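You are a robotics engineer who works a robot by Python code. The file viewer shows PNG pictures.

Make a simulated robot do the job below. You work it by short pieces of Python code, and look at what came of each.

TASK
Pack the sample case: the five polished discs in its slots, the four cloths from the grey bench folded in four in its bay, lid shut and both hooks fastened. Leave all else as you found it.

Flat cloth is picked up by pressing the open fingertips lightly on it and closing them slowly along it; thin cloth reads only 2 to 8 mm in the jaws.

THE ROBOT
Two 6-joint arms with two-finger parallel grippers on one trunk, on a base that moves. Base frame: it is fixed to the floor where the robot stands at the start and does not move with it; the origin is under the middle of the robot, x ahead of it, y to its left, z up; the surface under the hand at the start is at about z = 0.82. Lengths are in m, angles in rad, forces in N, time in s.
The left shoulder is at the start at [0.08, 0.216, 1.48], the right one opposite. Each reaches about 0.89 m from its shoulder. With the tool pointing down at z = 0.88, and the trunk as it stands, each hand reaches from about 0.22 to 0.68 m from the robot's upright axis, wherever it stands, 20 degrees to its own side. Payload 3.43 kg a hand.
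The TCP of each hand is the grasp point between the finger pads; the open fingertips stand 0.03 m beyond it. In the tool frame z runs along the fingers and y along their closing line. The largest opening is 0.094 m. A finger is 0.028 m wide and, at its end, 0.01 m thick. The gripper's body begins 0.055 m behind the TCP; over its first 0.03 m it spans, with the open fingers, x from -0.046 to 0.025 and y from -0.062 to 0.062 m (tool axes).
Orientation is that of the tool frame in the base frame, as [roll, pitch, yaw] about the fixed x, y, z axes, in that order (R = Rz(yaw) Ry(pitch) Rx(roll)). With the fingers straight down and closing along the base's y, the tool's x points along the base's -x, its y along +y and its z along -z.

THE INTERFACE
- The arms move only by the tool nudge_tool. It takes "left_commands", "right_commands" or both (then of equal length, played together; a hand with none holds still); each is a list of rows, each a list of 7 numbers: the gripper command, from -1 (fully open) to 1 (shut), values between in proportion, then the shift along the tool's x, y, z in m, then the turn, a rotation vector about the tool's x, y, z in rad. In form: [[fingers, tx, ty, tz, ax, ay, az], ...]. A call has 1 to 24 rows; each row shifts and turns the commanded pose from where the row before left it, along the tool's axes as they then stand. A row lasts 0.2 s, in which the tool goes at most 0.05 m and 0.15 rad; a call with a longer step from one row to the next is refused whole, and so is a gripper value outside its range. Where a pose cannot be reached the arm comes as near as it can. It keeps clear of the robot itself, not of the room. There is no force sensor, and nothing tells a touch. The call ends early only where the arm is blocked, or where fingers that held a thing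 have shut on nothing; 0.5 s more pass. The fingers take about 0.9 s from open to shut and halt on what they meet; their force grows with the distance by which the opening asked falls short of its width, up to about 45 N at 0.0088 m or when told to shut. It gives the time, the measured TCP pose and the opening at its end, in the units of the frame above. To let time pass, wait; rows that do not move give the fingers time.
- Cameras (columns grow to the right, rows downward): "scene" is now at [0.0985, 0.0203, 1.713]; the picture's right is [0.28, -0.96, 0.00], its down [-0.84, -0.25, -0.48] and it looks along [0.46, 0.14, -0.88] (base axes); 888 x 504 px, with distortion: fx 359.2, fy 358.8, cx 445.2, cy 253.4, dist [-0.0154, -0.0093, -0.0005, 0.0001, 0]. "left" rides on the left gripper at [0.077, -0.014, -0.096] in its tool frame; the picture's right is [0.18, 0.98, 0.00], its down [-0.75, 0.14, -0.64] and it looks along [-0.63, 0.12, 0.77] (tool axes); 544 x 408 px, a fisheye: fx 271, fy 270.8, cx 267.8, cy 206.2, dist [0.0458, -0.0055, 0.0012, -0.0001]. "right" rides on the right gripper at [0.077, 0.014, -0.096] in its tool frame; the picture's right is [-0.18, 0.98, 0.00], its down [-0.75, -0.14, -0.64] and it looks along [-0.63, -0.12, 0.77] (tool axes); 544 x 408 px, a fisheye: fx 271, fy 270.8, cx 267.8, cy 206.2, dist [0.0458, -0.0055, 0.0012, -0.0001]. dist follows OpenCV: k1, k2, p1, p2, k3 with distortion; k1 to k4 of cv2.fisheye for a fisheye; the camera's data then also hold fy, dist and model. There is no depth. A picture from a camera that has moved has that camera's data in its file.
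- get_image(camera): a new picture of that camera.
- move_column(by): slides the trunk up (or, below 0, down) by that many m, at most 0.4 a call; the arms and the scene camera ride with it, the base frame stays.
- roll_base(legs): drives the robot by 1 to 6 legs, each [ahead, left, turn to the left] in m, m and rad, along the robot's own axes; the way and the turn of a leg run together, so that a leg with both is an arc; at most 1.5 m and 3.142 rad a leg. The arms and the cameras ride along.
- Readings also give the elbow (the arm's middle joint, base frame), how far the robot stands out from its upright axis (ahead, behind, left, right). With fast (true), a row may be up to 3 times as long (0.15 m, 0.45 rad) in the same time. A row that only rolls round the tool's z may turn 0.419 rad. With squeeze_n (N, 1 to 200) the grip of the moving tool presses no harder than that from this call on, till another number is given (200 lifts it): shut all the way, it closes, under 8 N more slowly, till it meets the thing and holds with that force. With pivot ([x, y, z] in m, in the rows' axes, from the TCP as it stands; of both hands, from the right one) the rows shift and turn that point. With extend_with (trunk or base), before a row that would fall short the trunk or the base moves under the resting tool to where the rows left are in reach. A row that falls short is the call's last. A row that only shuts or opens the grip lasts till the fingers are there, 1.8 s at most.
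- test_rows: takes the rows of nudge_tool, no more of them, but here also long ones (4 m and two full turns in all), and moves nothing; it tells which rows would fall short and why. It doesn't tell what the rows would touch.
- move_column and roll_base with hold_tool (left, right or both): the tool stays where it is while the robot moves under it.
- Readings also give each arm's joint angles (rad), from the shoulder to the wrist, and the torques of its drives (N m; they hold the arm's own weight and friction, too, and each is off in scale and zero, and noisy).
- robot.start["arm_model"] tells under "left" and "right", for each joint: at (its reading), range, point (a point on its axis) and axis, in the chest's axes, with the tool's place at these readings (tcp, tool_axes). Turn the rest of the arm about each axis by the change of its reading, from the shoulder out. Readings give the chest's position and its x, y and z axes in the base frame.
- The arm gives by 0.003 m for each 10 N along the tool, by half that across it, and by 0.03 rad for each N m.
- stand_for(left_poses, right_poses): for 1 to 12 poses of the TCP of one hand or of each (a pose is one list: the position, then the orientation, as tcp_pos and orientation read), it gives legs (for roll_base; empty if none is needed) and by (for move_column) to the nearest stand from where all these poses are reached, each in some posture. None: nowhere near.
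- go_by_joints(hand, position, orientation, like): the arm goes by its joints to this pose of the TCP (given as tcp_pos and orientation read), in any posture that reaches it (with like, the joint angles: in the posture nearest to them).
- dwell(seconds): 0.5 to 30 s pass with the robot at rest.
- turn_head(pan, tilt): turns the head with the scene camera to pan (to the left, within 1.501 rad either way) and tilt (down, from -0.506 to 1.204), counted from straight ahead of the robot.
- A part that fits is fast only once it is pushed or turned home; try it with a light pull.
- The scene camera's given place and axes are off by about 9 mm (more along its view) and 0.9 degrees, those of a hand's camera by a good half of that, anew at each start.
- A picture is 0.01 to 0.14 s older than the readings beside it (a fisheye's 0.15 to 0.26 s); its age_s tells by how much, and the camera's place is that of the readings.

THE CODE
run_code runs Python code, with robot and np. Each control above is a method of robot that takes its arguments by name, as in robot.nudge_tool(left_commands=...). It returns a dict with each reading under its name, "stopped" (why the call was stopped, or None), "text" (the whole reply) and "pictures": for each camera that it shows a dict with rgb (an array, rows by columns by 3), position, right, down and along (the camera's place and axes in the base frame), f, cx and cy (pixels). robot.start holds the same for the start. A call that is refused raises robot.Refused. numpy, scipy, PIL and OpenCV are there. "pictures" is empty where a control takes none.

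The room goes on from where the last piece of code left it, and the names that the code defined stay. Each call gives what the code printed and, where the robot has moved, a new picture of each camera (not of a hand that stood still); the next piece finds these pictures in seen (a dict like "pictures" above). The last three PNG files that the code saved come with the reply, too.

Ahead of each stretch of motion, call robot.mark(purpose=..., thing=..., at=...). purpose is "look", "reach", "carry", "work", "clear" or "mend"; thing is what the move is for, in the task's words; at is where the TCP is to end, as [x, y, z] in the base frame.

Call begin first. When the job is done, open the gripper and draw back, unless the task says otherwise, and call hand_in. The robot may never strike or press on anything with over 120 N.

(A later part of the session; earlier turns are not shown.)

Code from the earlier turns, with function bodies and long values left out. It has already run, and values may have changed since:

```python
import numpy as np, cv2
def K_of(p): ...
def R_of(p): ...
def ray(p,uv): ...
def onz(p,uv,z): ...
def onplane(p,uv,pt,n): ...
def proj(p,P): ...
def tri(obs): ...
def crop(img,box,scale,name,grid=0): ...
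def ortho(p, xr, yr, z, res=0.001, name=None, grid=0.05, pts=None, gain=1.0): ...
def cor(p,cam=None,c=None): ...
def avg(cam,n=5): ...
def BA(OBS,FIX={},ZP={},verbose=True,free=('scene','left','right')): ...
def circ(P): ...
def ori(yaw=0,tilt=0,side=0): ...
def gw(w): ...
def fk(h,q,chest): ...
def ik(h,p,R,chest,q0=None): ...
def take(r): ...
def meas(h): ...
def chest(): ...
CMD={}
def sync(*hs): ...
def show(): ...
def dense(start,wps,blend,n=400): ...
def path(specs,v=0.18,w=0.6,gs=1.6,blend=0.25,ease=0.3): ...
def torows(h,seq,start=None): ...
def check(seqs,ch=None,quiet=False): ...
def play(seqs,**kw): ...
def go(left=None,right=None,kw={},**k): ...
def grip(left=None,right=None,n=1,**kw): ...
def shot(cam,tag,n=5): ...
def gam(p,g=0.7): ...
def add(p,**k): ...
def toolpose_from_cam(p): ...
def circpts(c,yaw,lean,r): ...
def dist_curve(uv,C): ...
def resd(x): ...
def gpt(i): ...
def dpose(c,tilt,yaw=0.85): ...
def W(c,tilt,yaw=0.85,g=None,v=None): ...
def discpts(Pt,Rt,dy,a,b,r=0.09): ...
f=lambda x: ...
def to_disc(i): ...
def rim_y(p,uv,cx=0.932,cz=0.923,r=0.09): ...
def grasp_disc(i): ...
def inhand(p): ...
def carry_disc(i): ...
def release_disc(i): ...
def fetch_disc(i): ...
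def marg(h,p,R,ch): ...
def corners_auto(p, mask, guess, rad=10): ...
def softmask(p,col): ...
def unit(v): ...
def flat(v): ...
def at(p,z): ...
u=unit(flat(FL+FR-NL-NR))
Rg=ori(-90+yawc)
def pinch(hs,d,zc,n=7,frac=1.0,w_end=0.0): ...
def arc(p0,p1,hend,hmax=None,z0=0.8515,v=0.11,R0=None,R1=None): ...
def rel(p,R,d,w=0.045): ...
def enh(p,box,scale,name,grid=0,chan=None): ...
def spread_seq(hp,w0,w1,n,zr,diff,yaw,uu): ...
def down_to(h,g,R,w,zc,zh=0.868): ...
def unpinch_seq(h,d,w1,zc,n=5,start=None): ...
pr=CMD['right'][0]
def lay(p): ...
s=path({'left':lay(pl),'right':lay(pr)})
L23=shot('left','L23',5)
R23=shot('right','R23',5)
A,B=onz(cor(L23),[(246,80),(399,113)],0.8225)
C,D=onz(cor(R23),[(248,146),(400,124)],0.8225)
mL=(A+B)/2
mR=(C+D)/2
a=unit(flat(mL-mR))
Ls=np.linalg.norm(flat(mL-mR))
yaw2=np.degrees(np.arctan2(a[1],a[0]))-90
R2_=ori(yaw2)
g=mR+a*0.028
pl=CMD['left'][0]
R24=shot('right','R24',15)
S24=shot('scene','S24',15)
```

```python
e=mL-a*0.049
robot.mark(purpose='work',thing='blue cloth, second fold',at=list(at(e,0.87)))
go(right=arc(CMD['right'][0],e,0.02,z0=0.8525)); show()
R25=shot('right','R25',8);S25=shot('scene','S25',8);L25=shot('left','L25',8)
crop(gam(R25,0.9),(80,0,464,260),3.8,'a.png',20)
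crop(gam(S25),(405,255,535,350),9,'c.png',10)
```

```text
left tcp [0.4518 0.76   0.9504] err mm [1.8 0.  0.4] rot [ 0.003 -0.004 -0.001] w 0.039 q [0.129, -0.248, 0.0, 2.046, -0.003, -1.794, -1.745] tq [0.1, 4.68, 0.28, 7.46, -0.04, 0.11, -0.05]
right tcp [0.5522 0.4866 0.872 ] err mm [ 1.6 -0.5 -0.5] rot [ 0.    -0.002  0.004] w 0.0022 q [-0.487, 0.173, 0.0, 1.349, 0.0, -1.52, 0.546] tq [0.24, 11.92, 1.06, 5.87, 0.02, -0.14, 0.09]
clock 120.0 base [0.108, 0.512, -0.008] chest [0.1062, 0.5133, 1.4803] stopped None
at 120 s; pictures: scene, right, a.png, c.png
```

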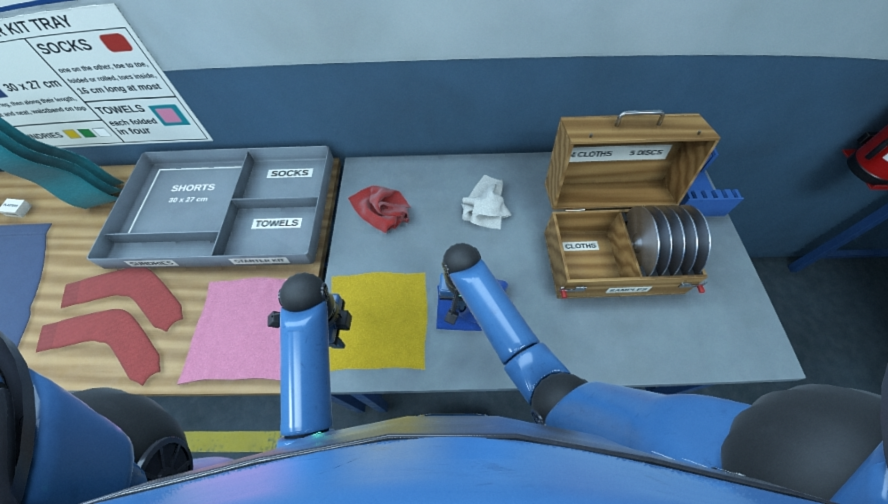

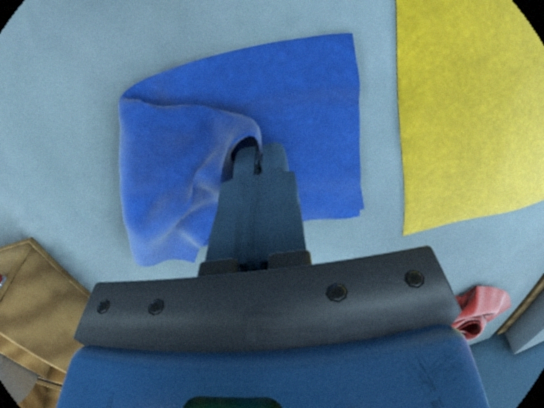

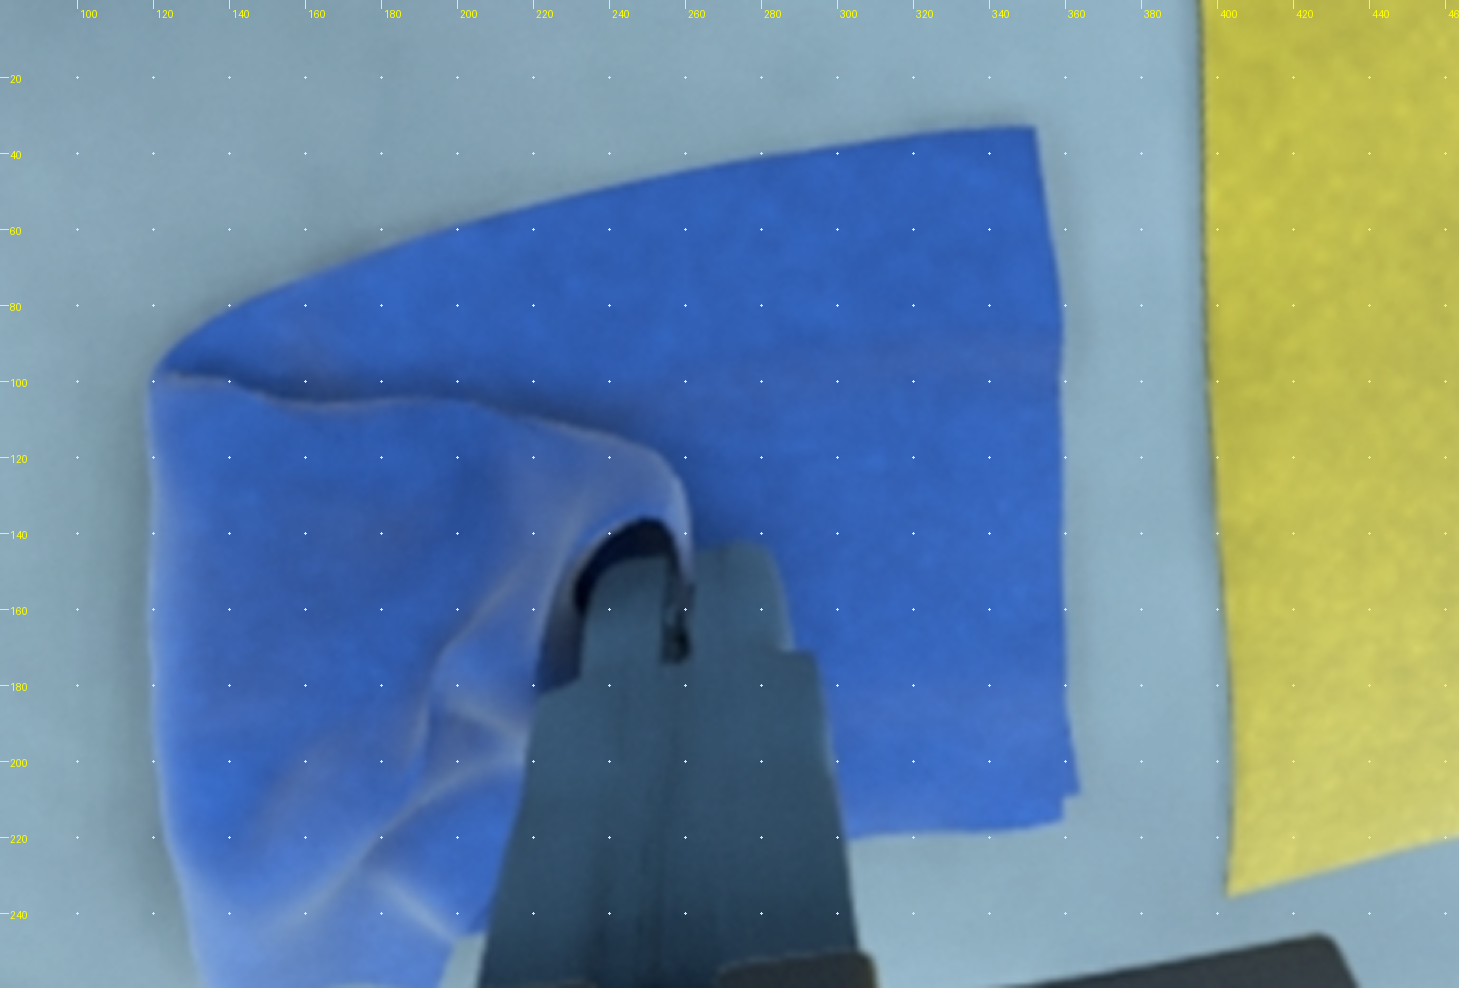

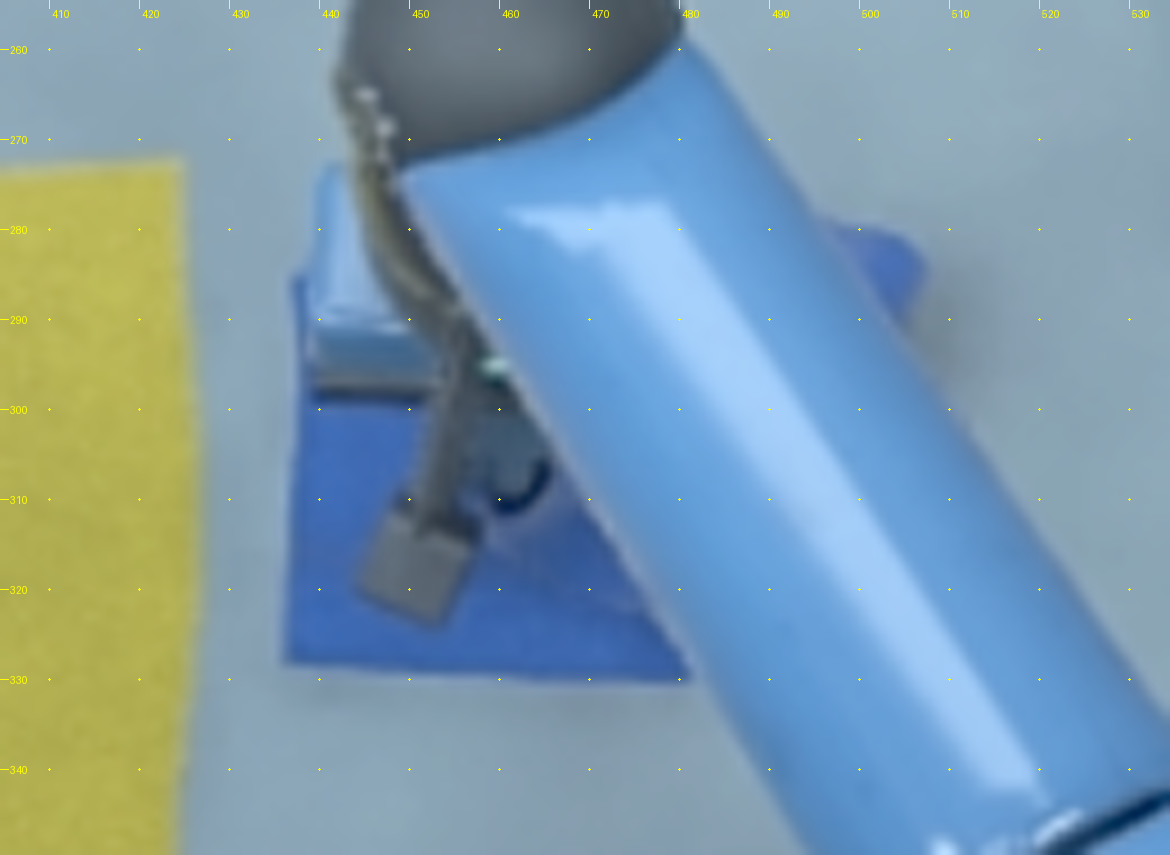

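```python
p0=g+a*0.0185
robot.mark(purpose='mend',thing='blue cloth, second fold taken back',at=list(at(g-a*0.012,0.852)))
w=arc(CMD['right'][0],p0-a*0.012,0.0,hmax=0.078,z0=0.8525)[1:]
w[-1]=(at(p0-a*0.012,0.8515),None,None,0.04)
s=path({'right':w}); s['right']+=unpinch_seq('right',a,0.041,0.8515,start=s['right'][-1][:2]); p,R,gg=s['right'][-1]
check(s); play(s)
go(right=[(p+[0,0,0.02],R,None,0.1),(p+a*0.04+[0,0,0.07],R,gw(0.06))]); show()
R26=shot('right','R26',8);S26=shot('scene','S26',8)
crop(gam(R26,0.9),(120,0,504,260),3.8,'a.png',20)
crop(gam(S26),(425,255,555,350),9,'c.png',10)
```

```text
right rows 20 ik err 0.0000 margin 0.28 joint 5 at [0.544 0.395 0.929] elbow z min 1.118 max step 0.08 q end [-0.01  0.    0.    1.49 -0.   -1.49  0.07]
left tcp [0.4519 0.7599 0.9504] err mm [ 1.9 -0.1  0.4] rot [ 0.003 -0.002 -0.001] w 0.039 q [0.129, -0.248, 0.0, 2.046, -0.003, -1.796, -1.745] tq [0.23, 4.45, 0.24, 7.48, -0.01, 0.11, -0.06]
right tcp [0.5409 0.3371 0.9213] err mm [ 1.3 -0.3 -0.2] rot [-0.002 -0.003  0.004] w 0.0598 q [-0.126, 0.005, 0.0, 1.707, -0.002, -1.709, 0.183] tq [0.29, 9.17, 0.65, 5.52, 0.13, -0.17, 0.03]
clock 125.5 base [0.108, 0.512, -0.008] chest [0.1063, 0.5132, 1.4803] stopped None
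at 126 s; pictures: scene, right, a.png, c.png
```

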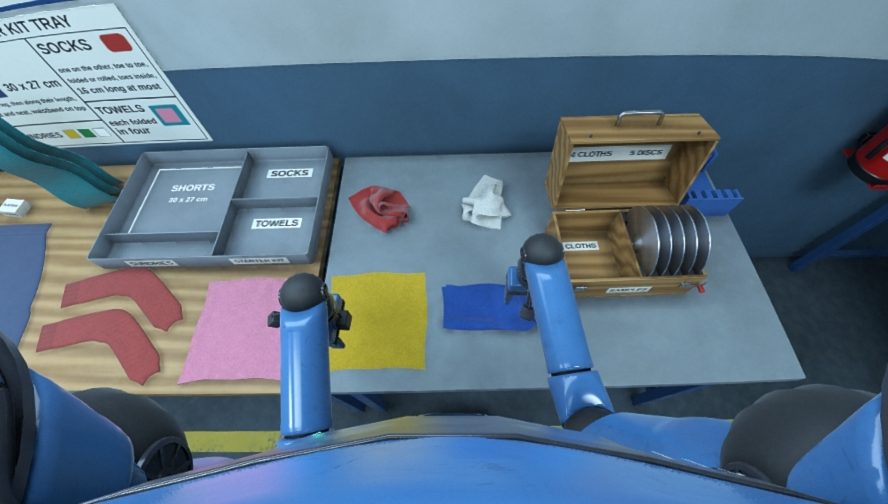

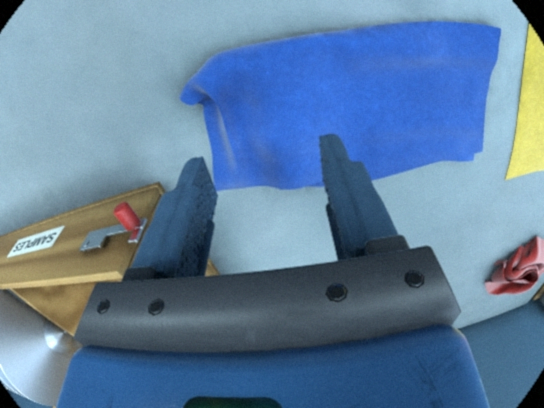

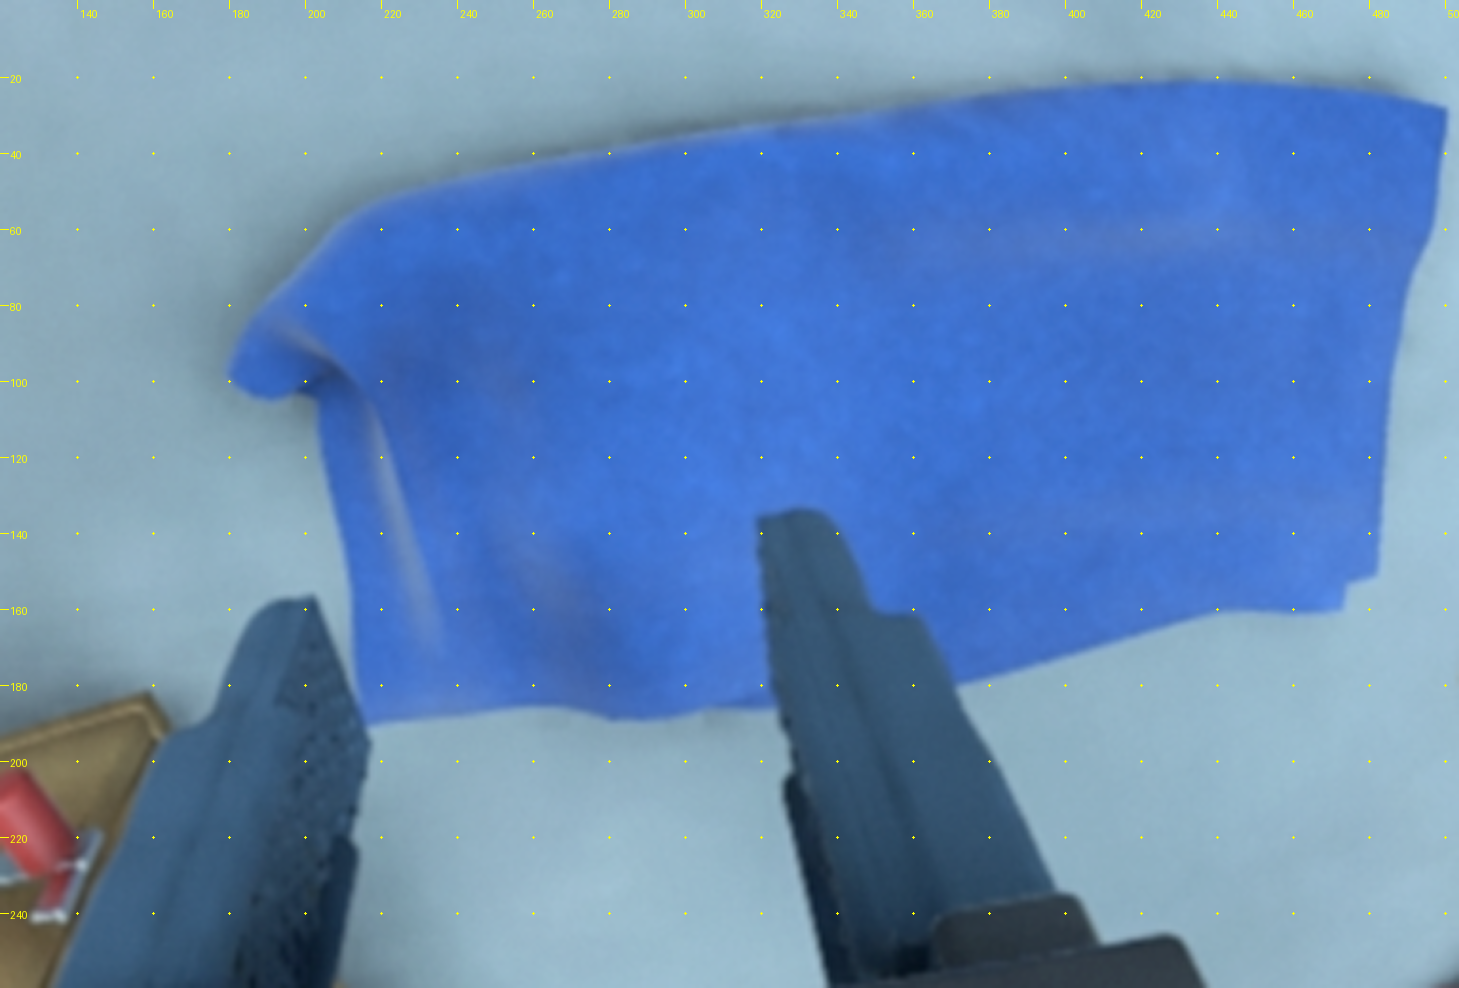

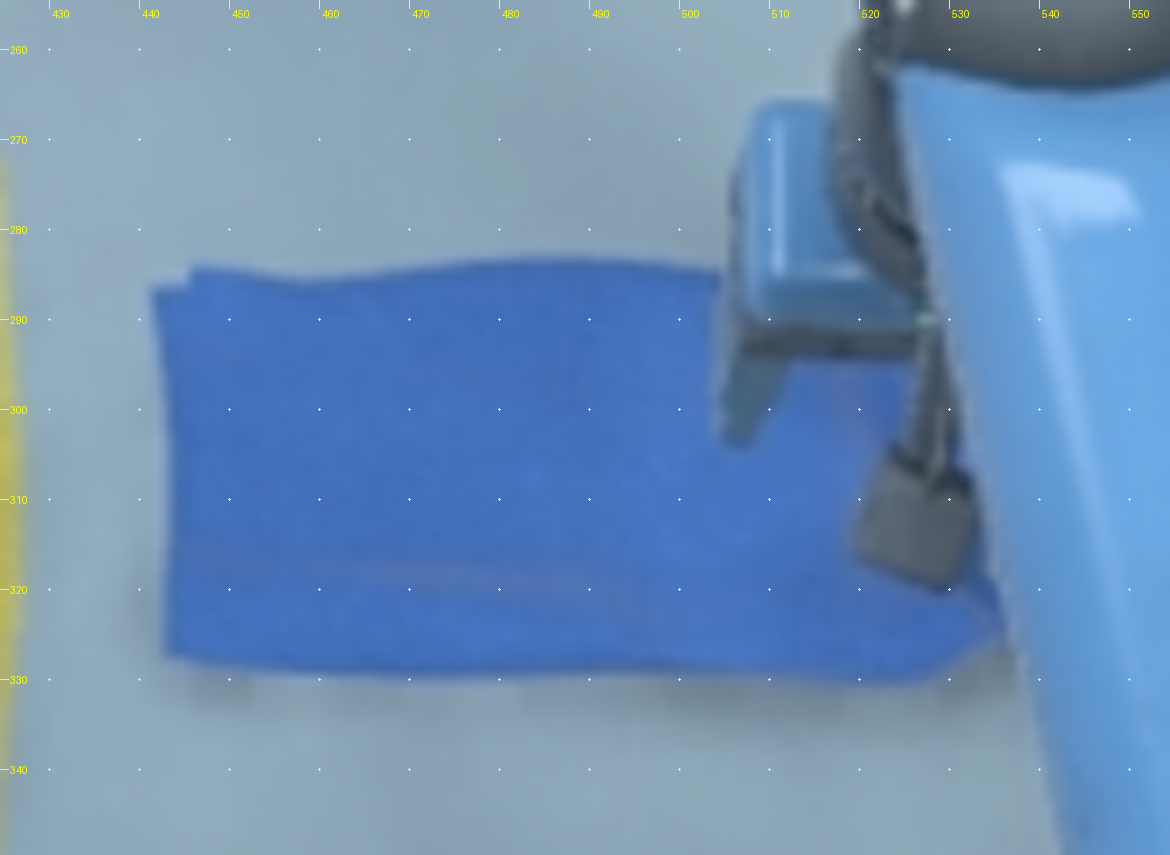

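```python
q=cor(R26)
print('left end',onz(q,[(500.5,28),(487,85),(482,151),(473,160)],0.8225))
print('right end',onz(q,[(180,99),(204,115),(212,150),(215,190)],0.8225))
print('crease',onz(q,[(220,52),(300,36),(380,24),(460,22)],0.8235))
print('far',onz(q,[(260,185),(320,186),(380,178),(440,160)],0.8225))
ortho(q,(0.42,0.68),(0.24,0.58),0.8225,0.0003,'a.png',grid=0.02)
```

```text
left end [[0.4952 0.5385 0.8225]
 [0.5434 0.527  0.8225]
 [0.6098 0.5331 0.8225]
 [0.6185 0.5238 0.8225]]
right end [[0.5072 0.2819 0.8225]
 [0.5249 0.2946 0.8225]
 [0.5551 0.2895 0.8225]
 [0.5937 0.277  0.8225]]
crease [[0.484  0.3219 0.8235]
 [0.4875 0.3759 0.8235]
 [0.4883 0.4313 0.8235]
 [0.4906 0.4963 0.8235]]
far [[0.599  0.3174 0.8225]
 [0.6134 0.3684 0.8225]
 [0.618  0.4237 0.8225]
 [0.6111 0.4841 0.8225]]
at 126 s; pictures: a.png
```

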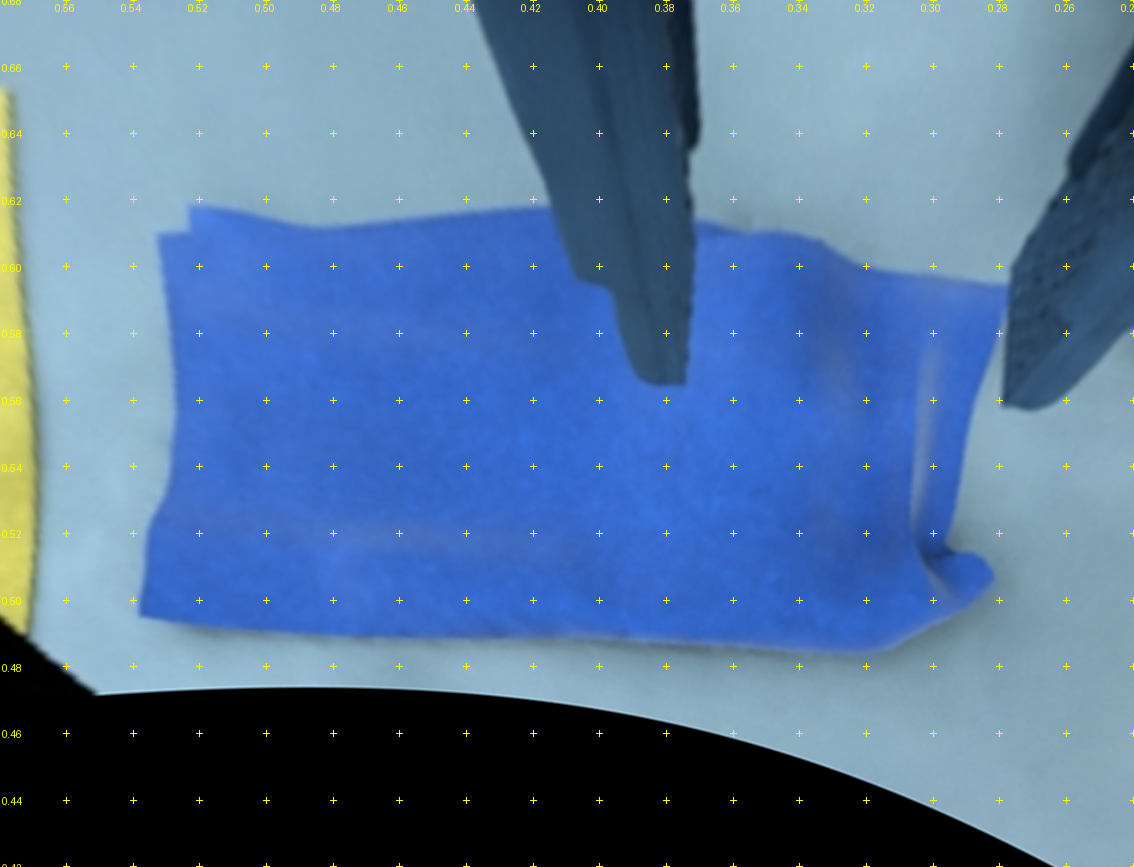

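```python
g=np.array([0.552,0.401,0]); R2_=ori(-2)
robot.mark(purpose='reach',thing='blue cloth, middle of the strip',at=list(at(g,0.8505)))
go(right=[(at(g,0.88),R2_,-1.0,0.12),(at(g,0.859),R2_,None,0.06),(at(g,0.8503),R2_,None,0.025)])
pinch(['right'],{'right':np.zeros(3)},0.8505,n=12); show()
R27=shot('right','R27',8);S27=shot('scene','S27',8)
crop(gam(R27,0.9),(80,0,464,260),3.8,'a.png',20)
crop(gam(S27),(425,255,555,350),9,'c.png',10)
```

```text
left tcp [0.4513 0.7602 0.9505] err mm [1.3 0.2 0.5] rot [ 0.003 -0.004 -0.001] w 0.039 q [0.129, -0.248, 0.0, 2.046, -0.003, -1.794, -1.745] tq [0.19, 4.59, 0.14, 7.46, -0.02, 0.11, -0.06]
right tcp [0.554  0.4011 0.8533] err mm [2.  0.1 2.8] rot [-0.002 -0.002 -0.004] w 0.0102 q [-0.286, 0.098, 0.0, 1.384, -0.002, -1.482, 0.314] tq [-0.66, 7.44, 1.0, 3.71, 0.31, 0.02, 0.1]
clock 133.0 base [0.108, 0.512, -0.008] chest [0.1053, 0.5136, 1.4803] stopped None
at 133 s; pictures: scene, right, a.png, c.png
```

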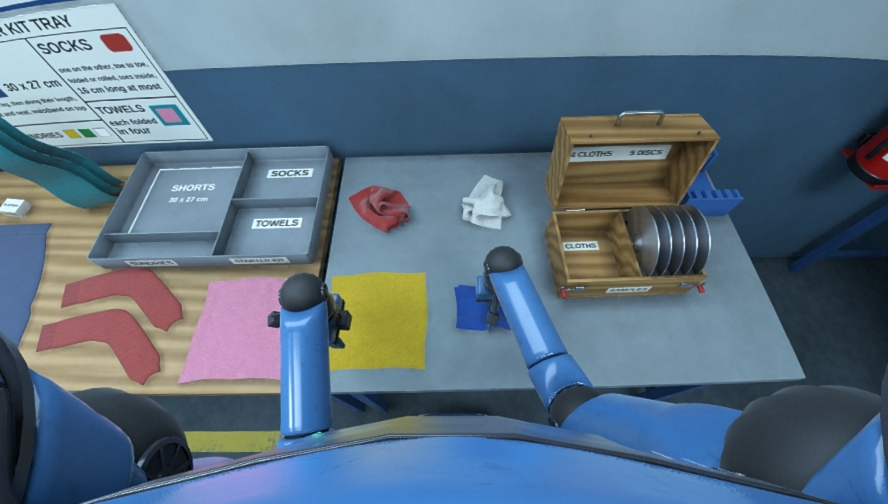

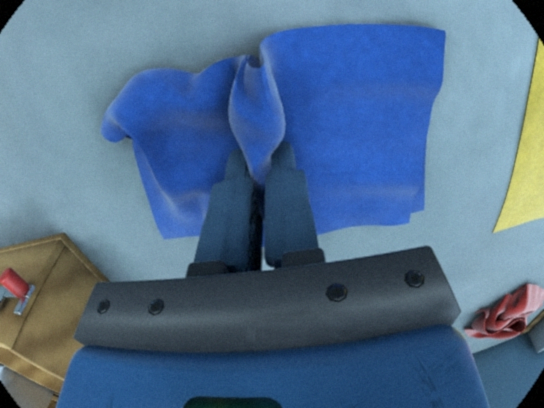

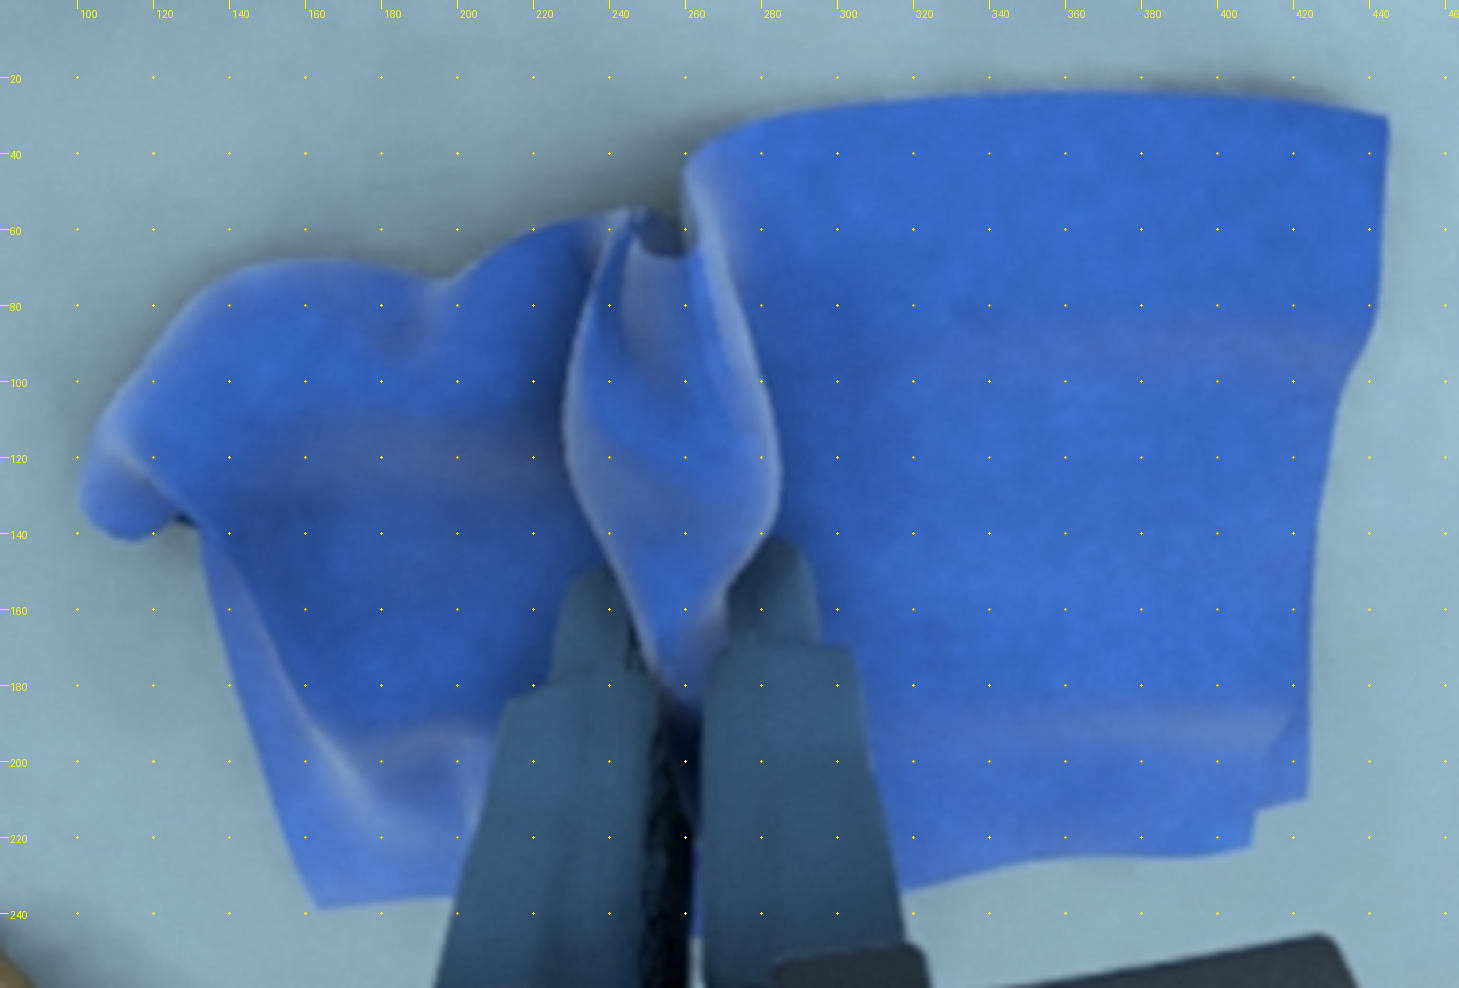

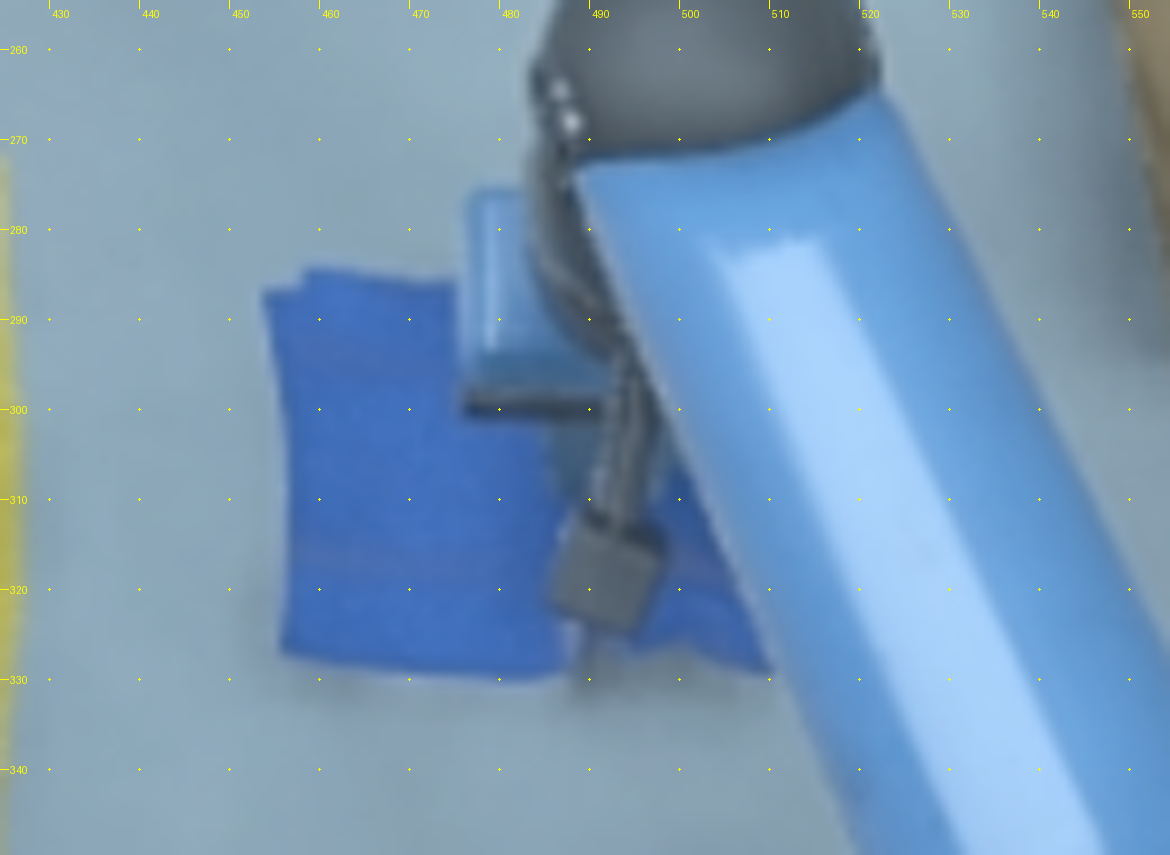

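```python
p=CMD['right'][0]
robot.mark(purpose='work',thing='blue cloth, second fold',at=list(at(p,0.955)))
go(right=[(at(p,0.875),R2_,None,0.07),(at(p,0.955),R2_,None,0.1)]); show()
R28=shot('right','R28',8);S28=shot('scene','S28',8);L28=shot('left','L28',8)
crop(gam(R28,0.9),(130,20,400,260),5,'a.png',20)
crop(gam(S28),(445,245,555,350),9,'c.png',10)
```

```text
left tcp [0.452  0.7599 0.9504] err mm [ 2.  -0.1  0.4] rot [ 0.003 -0.002 -0.001] w 0.039 q [0.129, -0.248, 0.0, 2.047, -0.003, -1.796, -1.745] tq [0.18, 4.5, 0.19, 7.42, -0.03, 0.1, -0.05]
right tcp [0.5538 0.4005 0.9548] err mm [ 1.8 -0.5 -0.2] rot [ 0.     0.002 -0.004] w 0.0065 q [-0.284, 0.082, 0.0, 1.723, 0.0, -1.806, 0.312] tq [-0.52, 9.77, 0.89, 5.61, -0.03, -0.24, 0.17]
clock 135.0 base [0.108, 0.512, -0.008] chest [0.1064, 0.5132, 1.4803] stopped None
at 145 s; pictures: scene, right, a.png, c.png
```

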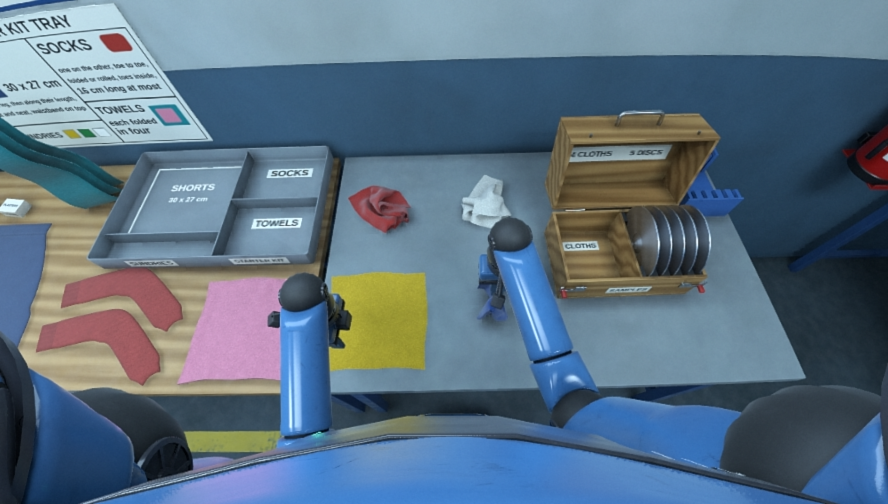

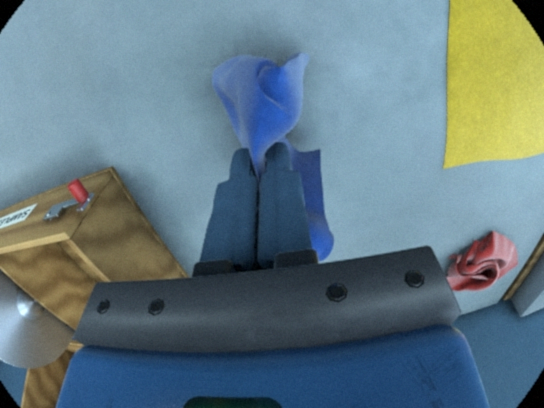

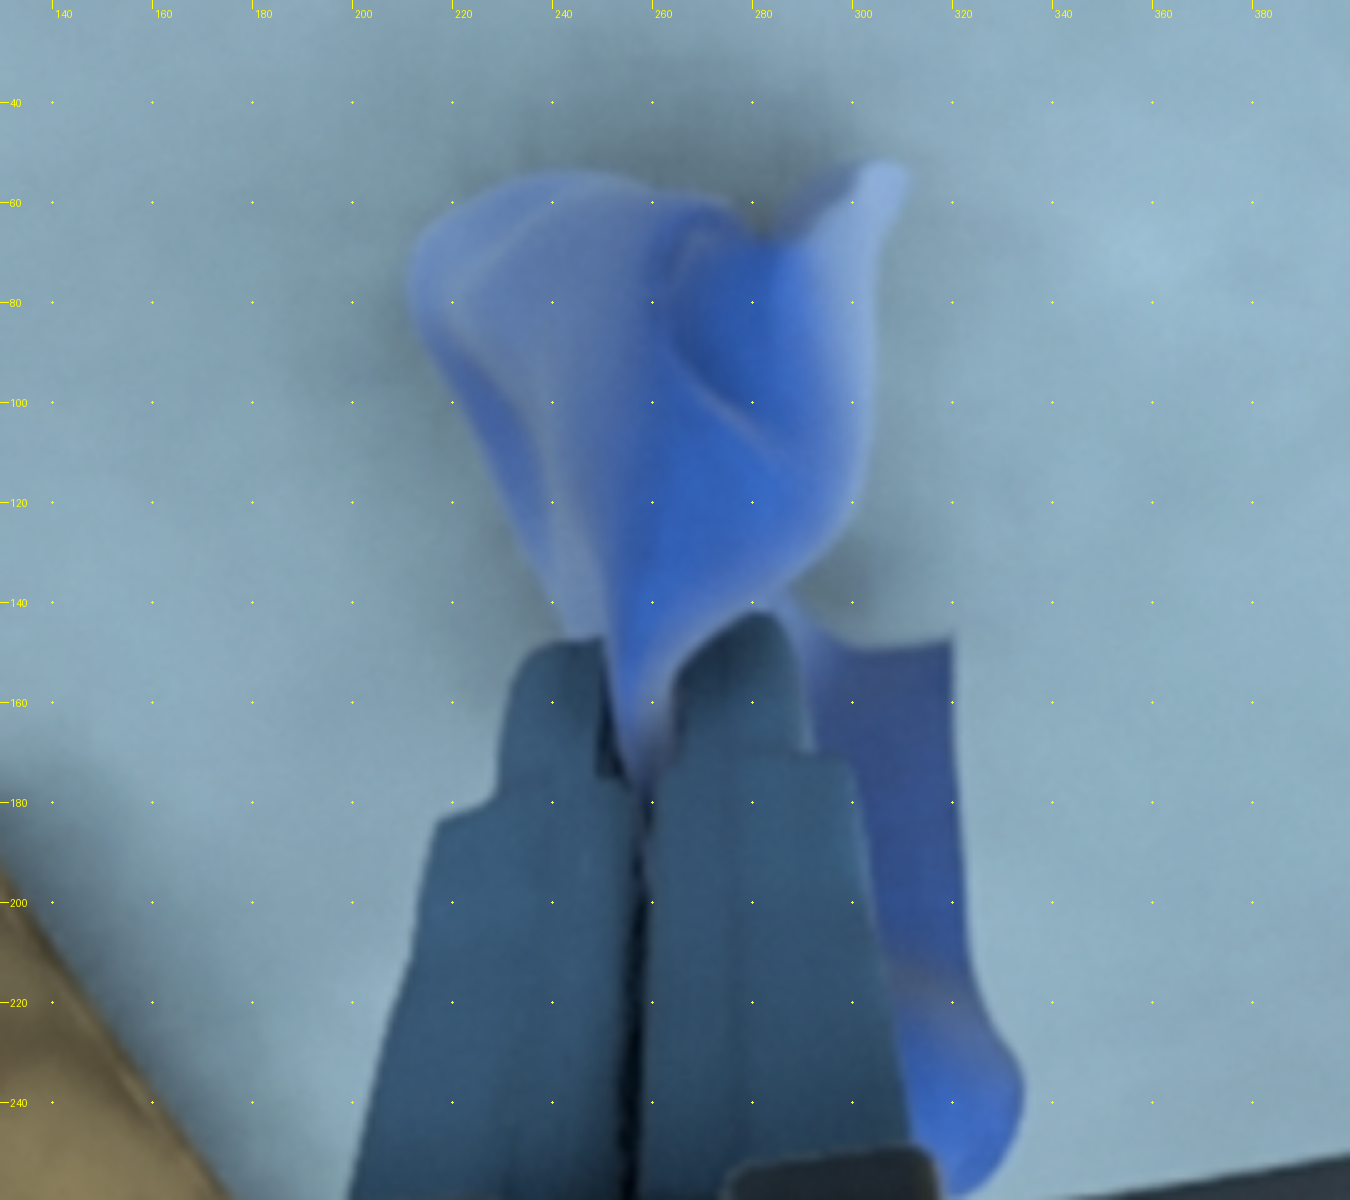

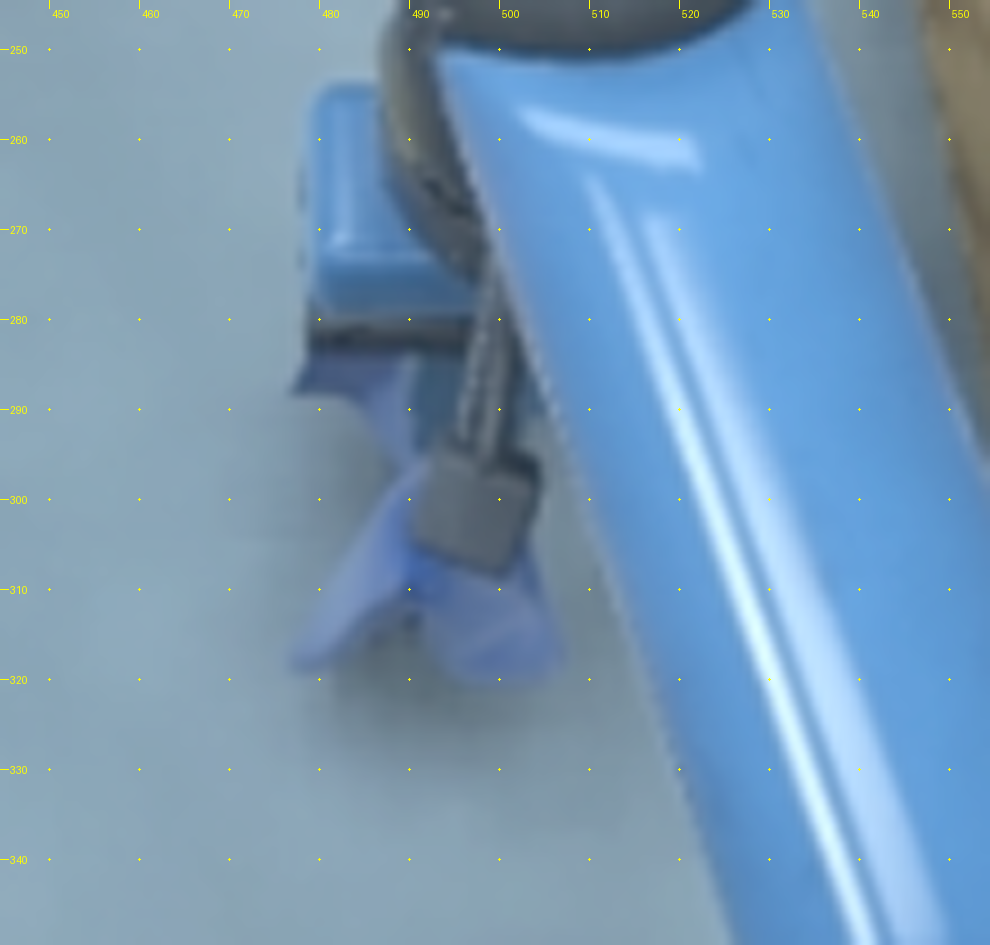

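```python
def tipw(tip,R,g=None,v=None): return (np.array(tip,float)-R.apply([0,0,0.03]),R,g,v)
robot.mark(purpose='mend',thing='blue cloth, laid down doubled',at=[0.52,0.33,0.86])
w=[tipw([0.535,0.445,0.935],ori(-1)),tipw([0.52,0.455,0.925],ori(0,0,5)),tipw([0.52,0.43,0.895],ori(0,0,12),v=0.1),tipw([0.52,0.39,0.865],ori(0,0,22),v=0.1),tipw([0.52,0.355,0.84],ori(0,0,28),v=0.09),tipw([0.52,0.345,0.835],ori(0,0,28),v=0.05)]
go(right=w,v=0.12); show()
R29=shot('right','R29',1)
crop(gam(R29,0.9),(130,0,480,260),4,'a.png',20)
```

```text
left tcp [0.4518 0.76   0.9503] err mm [1.8 0.  0.3] rot [ 0.003 -0.004 -0.001] w 0.039 q [0.129, -0.248, 0.0, 2.046, -0.003, -1.794, -1.745] tq [0.1, 4.69, 0.2, 7.45, -0.04, 0.08, -0.07]
right tcp [0.5217 0.3303 0.8616] err mm [ 1.7 -0.6  0.1] rot [-0.    -0.     0.002] w 0.0051 q [0.173, -0.01, 0.0, 1.463, 0.48, -1.55, -0.22] tq [0.12, 8.57, 0.7, 5.19, 0.59, -0.38, 0.2]
clock 147.9 base [0.108, 0.512, -0.008] chest [0.1061, 0.5134, 1.4803] stopped None
at 149 s; pictures: scene, right, a.png
```

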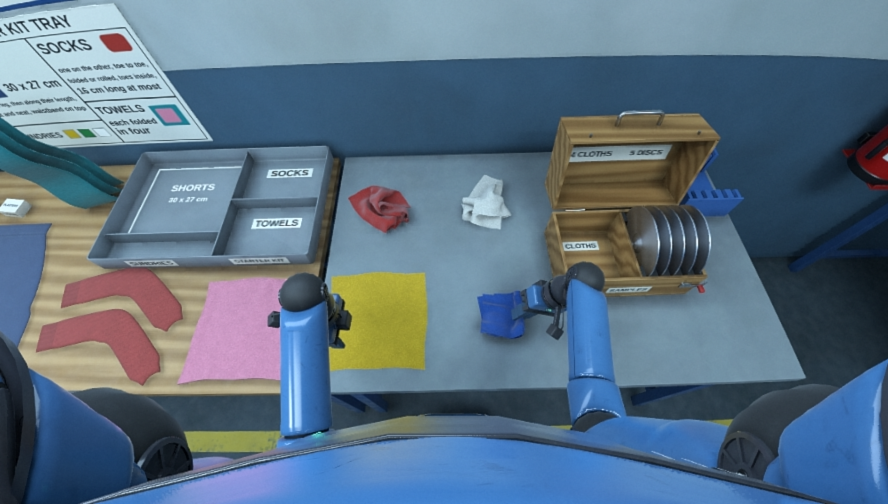

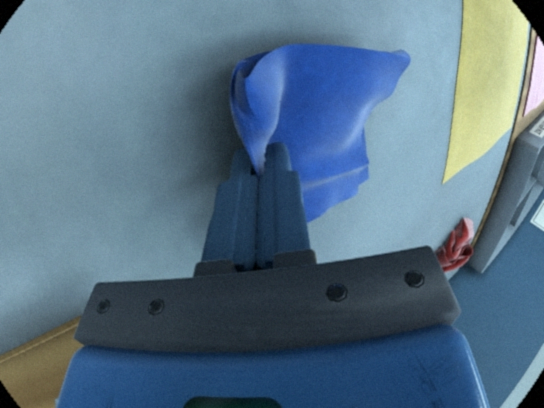

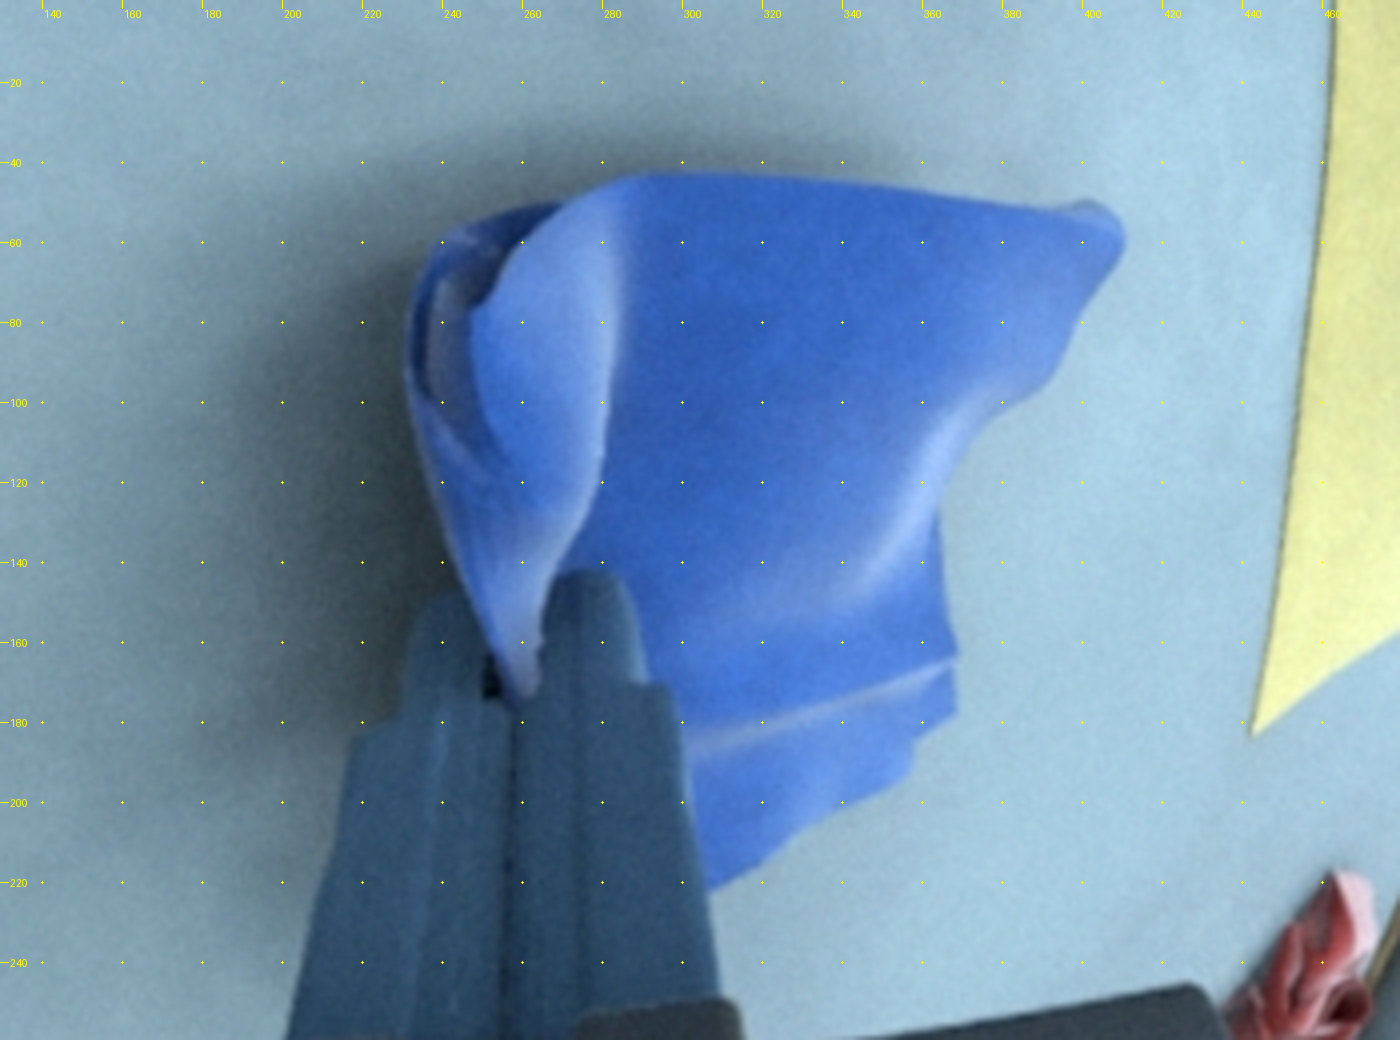

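```python
robot.mark(purpose='clear',thing='blue cloth',at=[0.52,0.33,0.94])
Rr=ori(0,0,28)
w=[tipw([0.52,0.343,0.837],Rr,gw(0.022)),tipw([0.52,0.318,0.835],ori(0,0,22),gw(0.024),0.05),tipw([0.515,0.295,0.842],ori(0,0,12),None,0.06),tipw([0.515,0.295,0.87],ori(0,0,5),gw(0.04)),tipw([0.52,0.305,0.90],ori(0),gw(0.05))]
go(right=w,v=0.12,gs=0.8); show()
R30=shot('right','R30',3);S30=shot('scene','S30',3)
crop(gam(R30,0.9),(130,0,480,260),4,'a.png',20)
ortho(cor(S30),(0.40,0.66),(0.24,0.52),0.823,0.0003,'b.png',grid=0.02)
```

```text
left tcp [0.4519 0.7599 0.9503] err mm [ 1.9 -0.1  0.3] rot [ 0.003 -0.002 -0.001] w 0.039 q [0.129, -0.248, 0.0, 2.046, -0.003, -1.794, -1.745] tq [0.18, 4.57, 0.02, 7.54, -0.01, 0.1, -0.08]
right tcp [0.5217 0.3048 0.9302] err mm [ 1.7 -0.2  0.2] rot [-0.004 -0.002 -0.002] w 0.0499 q [-0.037, -0.051, 0.0, 1.796, -0.003, -1.745, 0.028] tq [0.26, 8.32, 0.64, 5.55, 0.06, -0.27, 0.07]
clock 153.6 base [0.108, 0.512, -0.008] chest [0.1062, 0.5132, 1.4803] stopped None
at 154 s; pictures: scene, right, a.png, b.png
```

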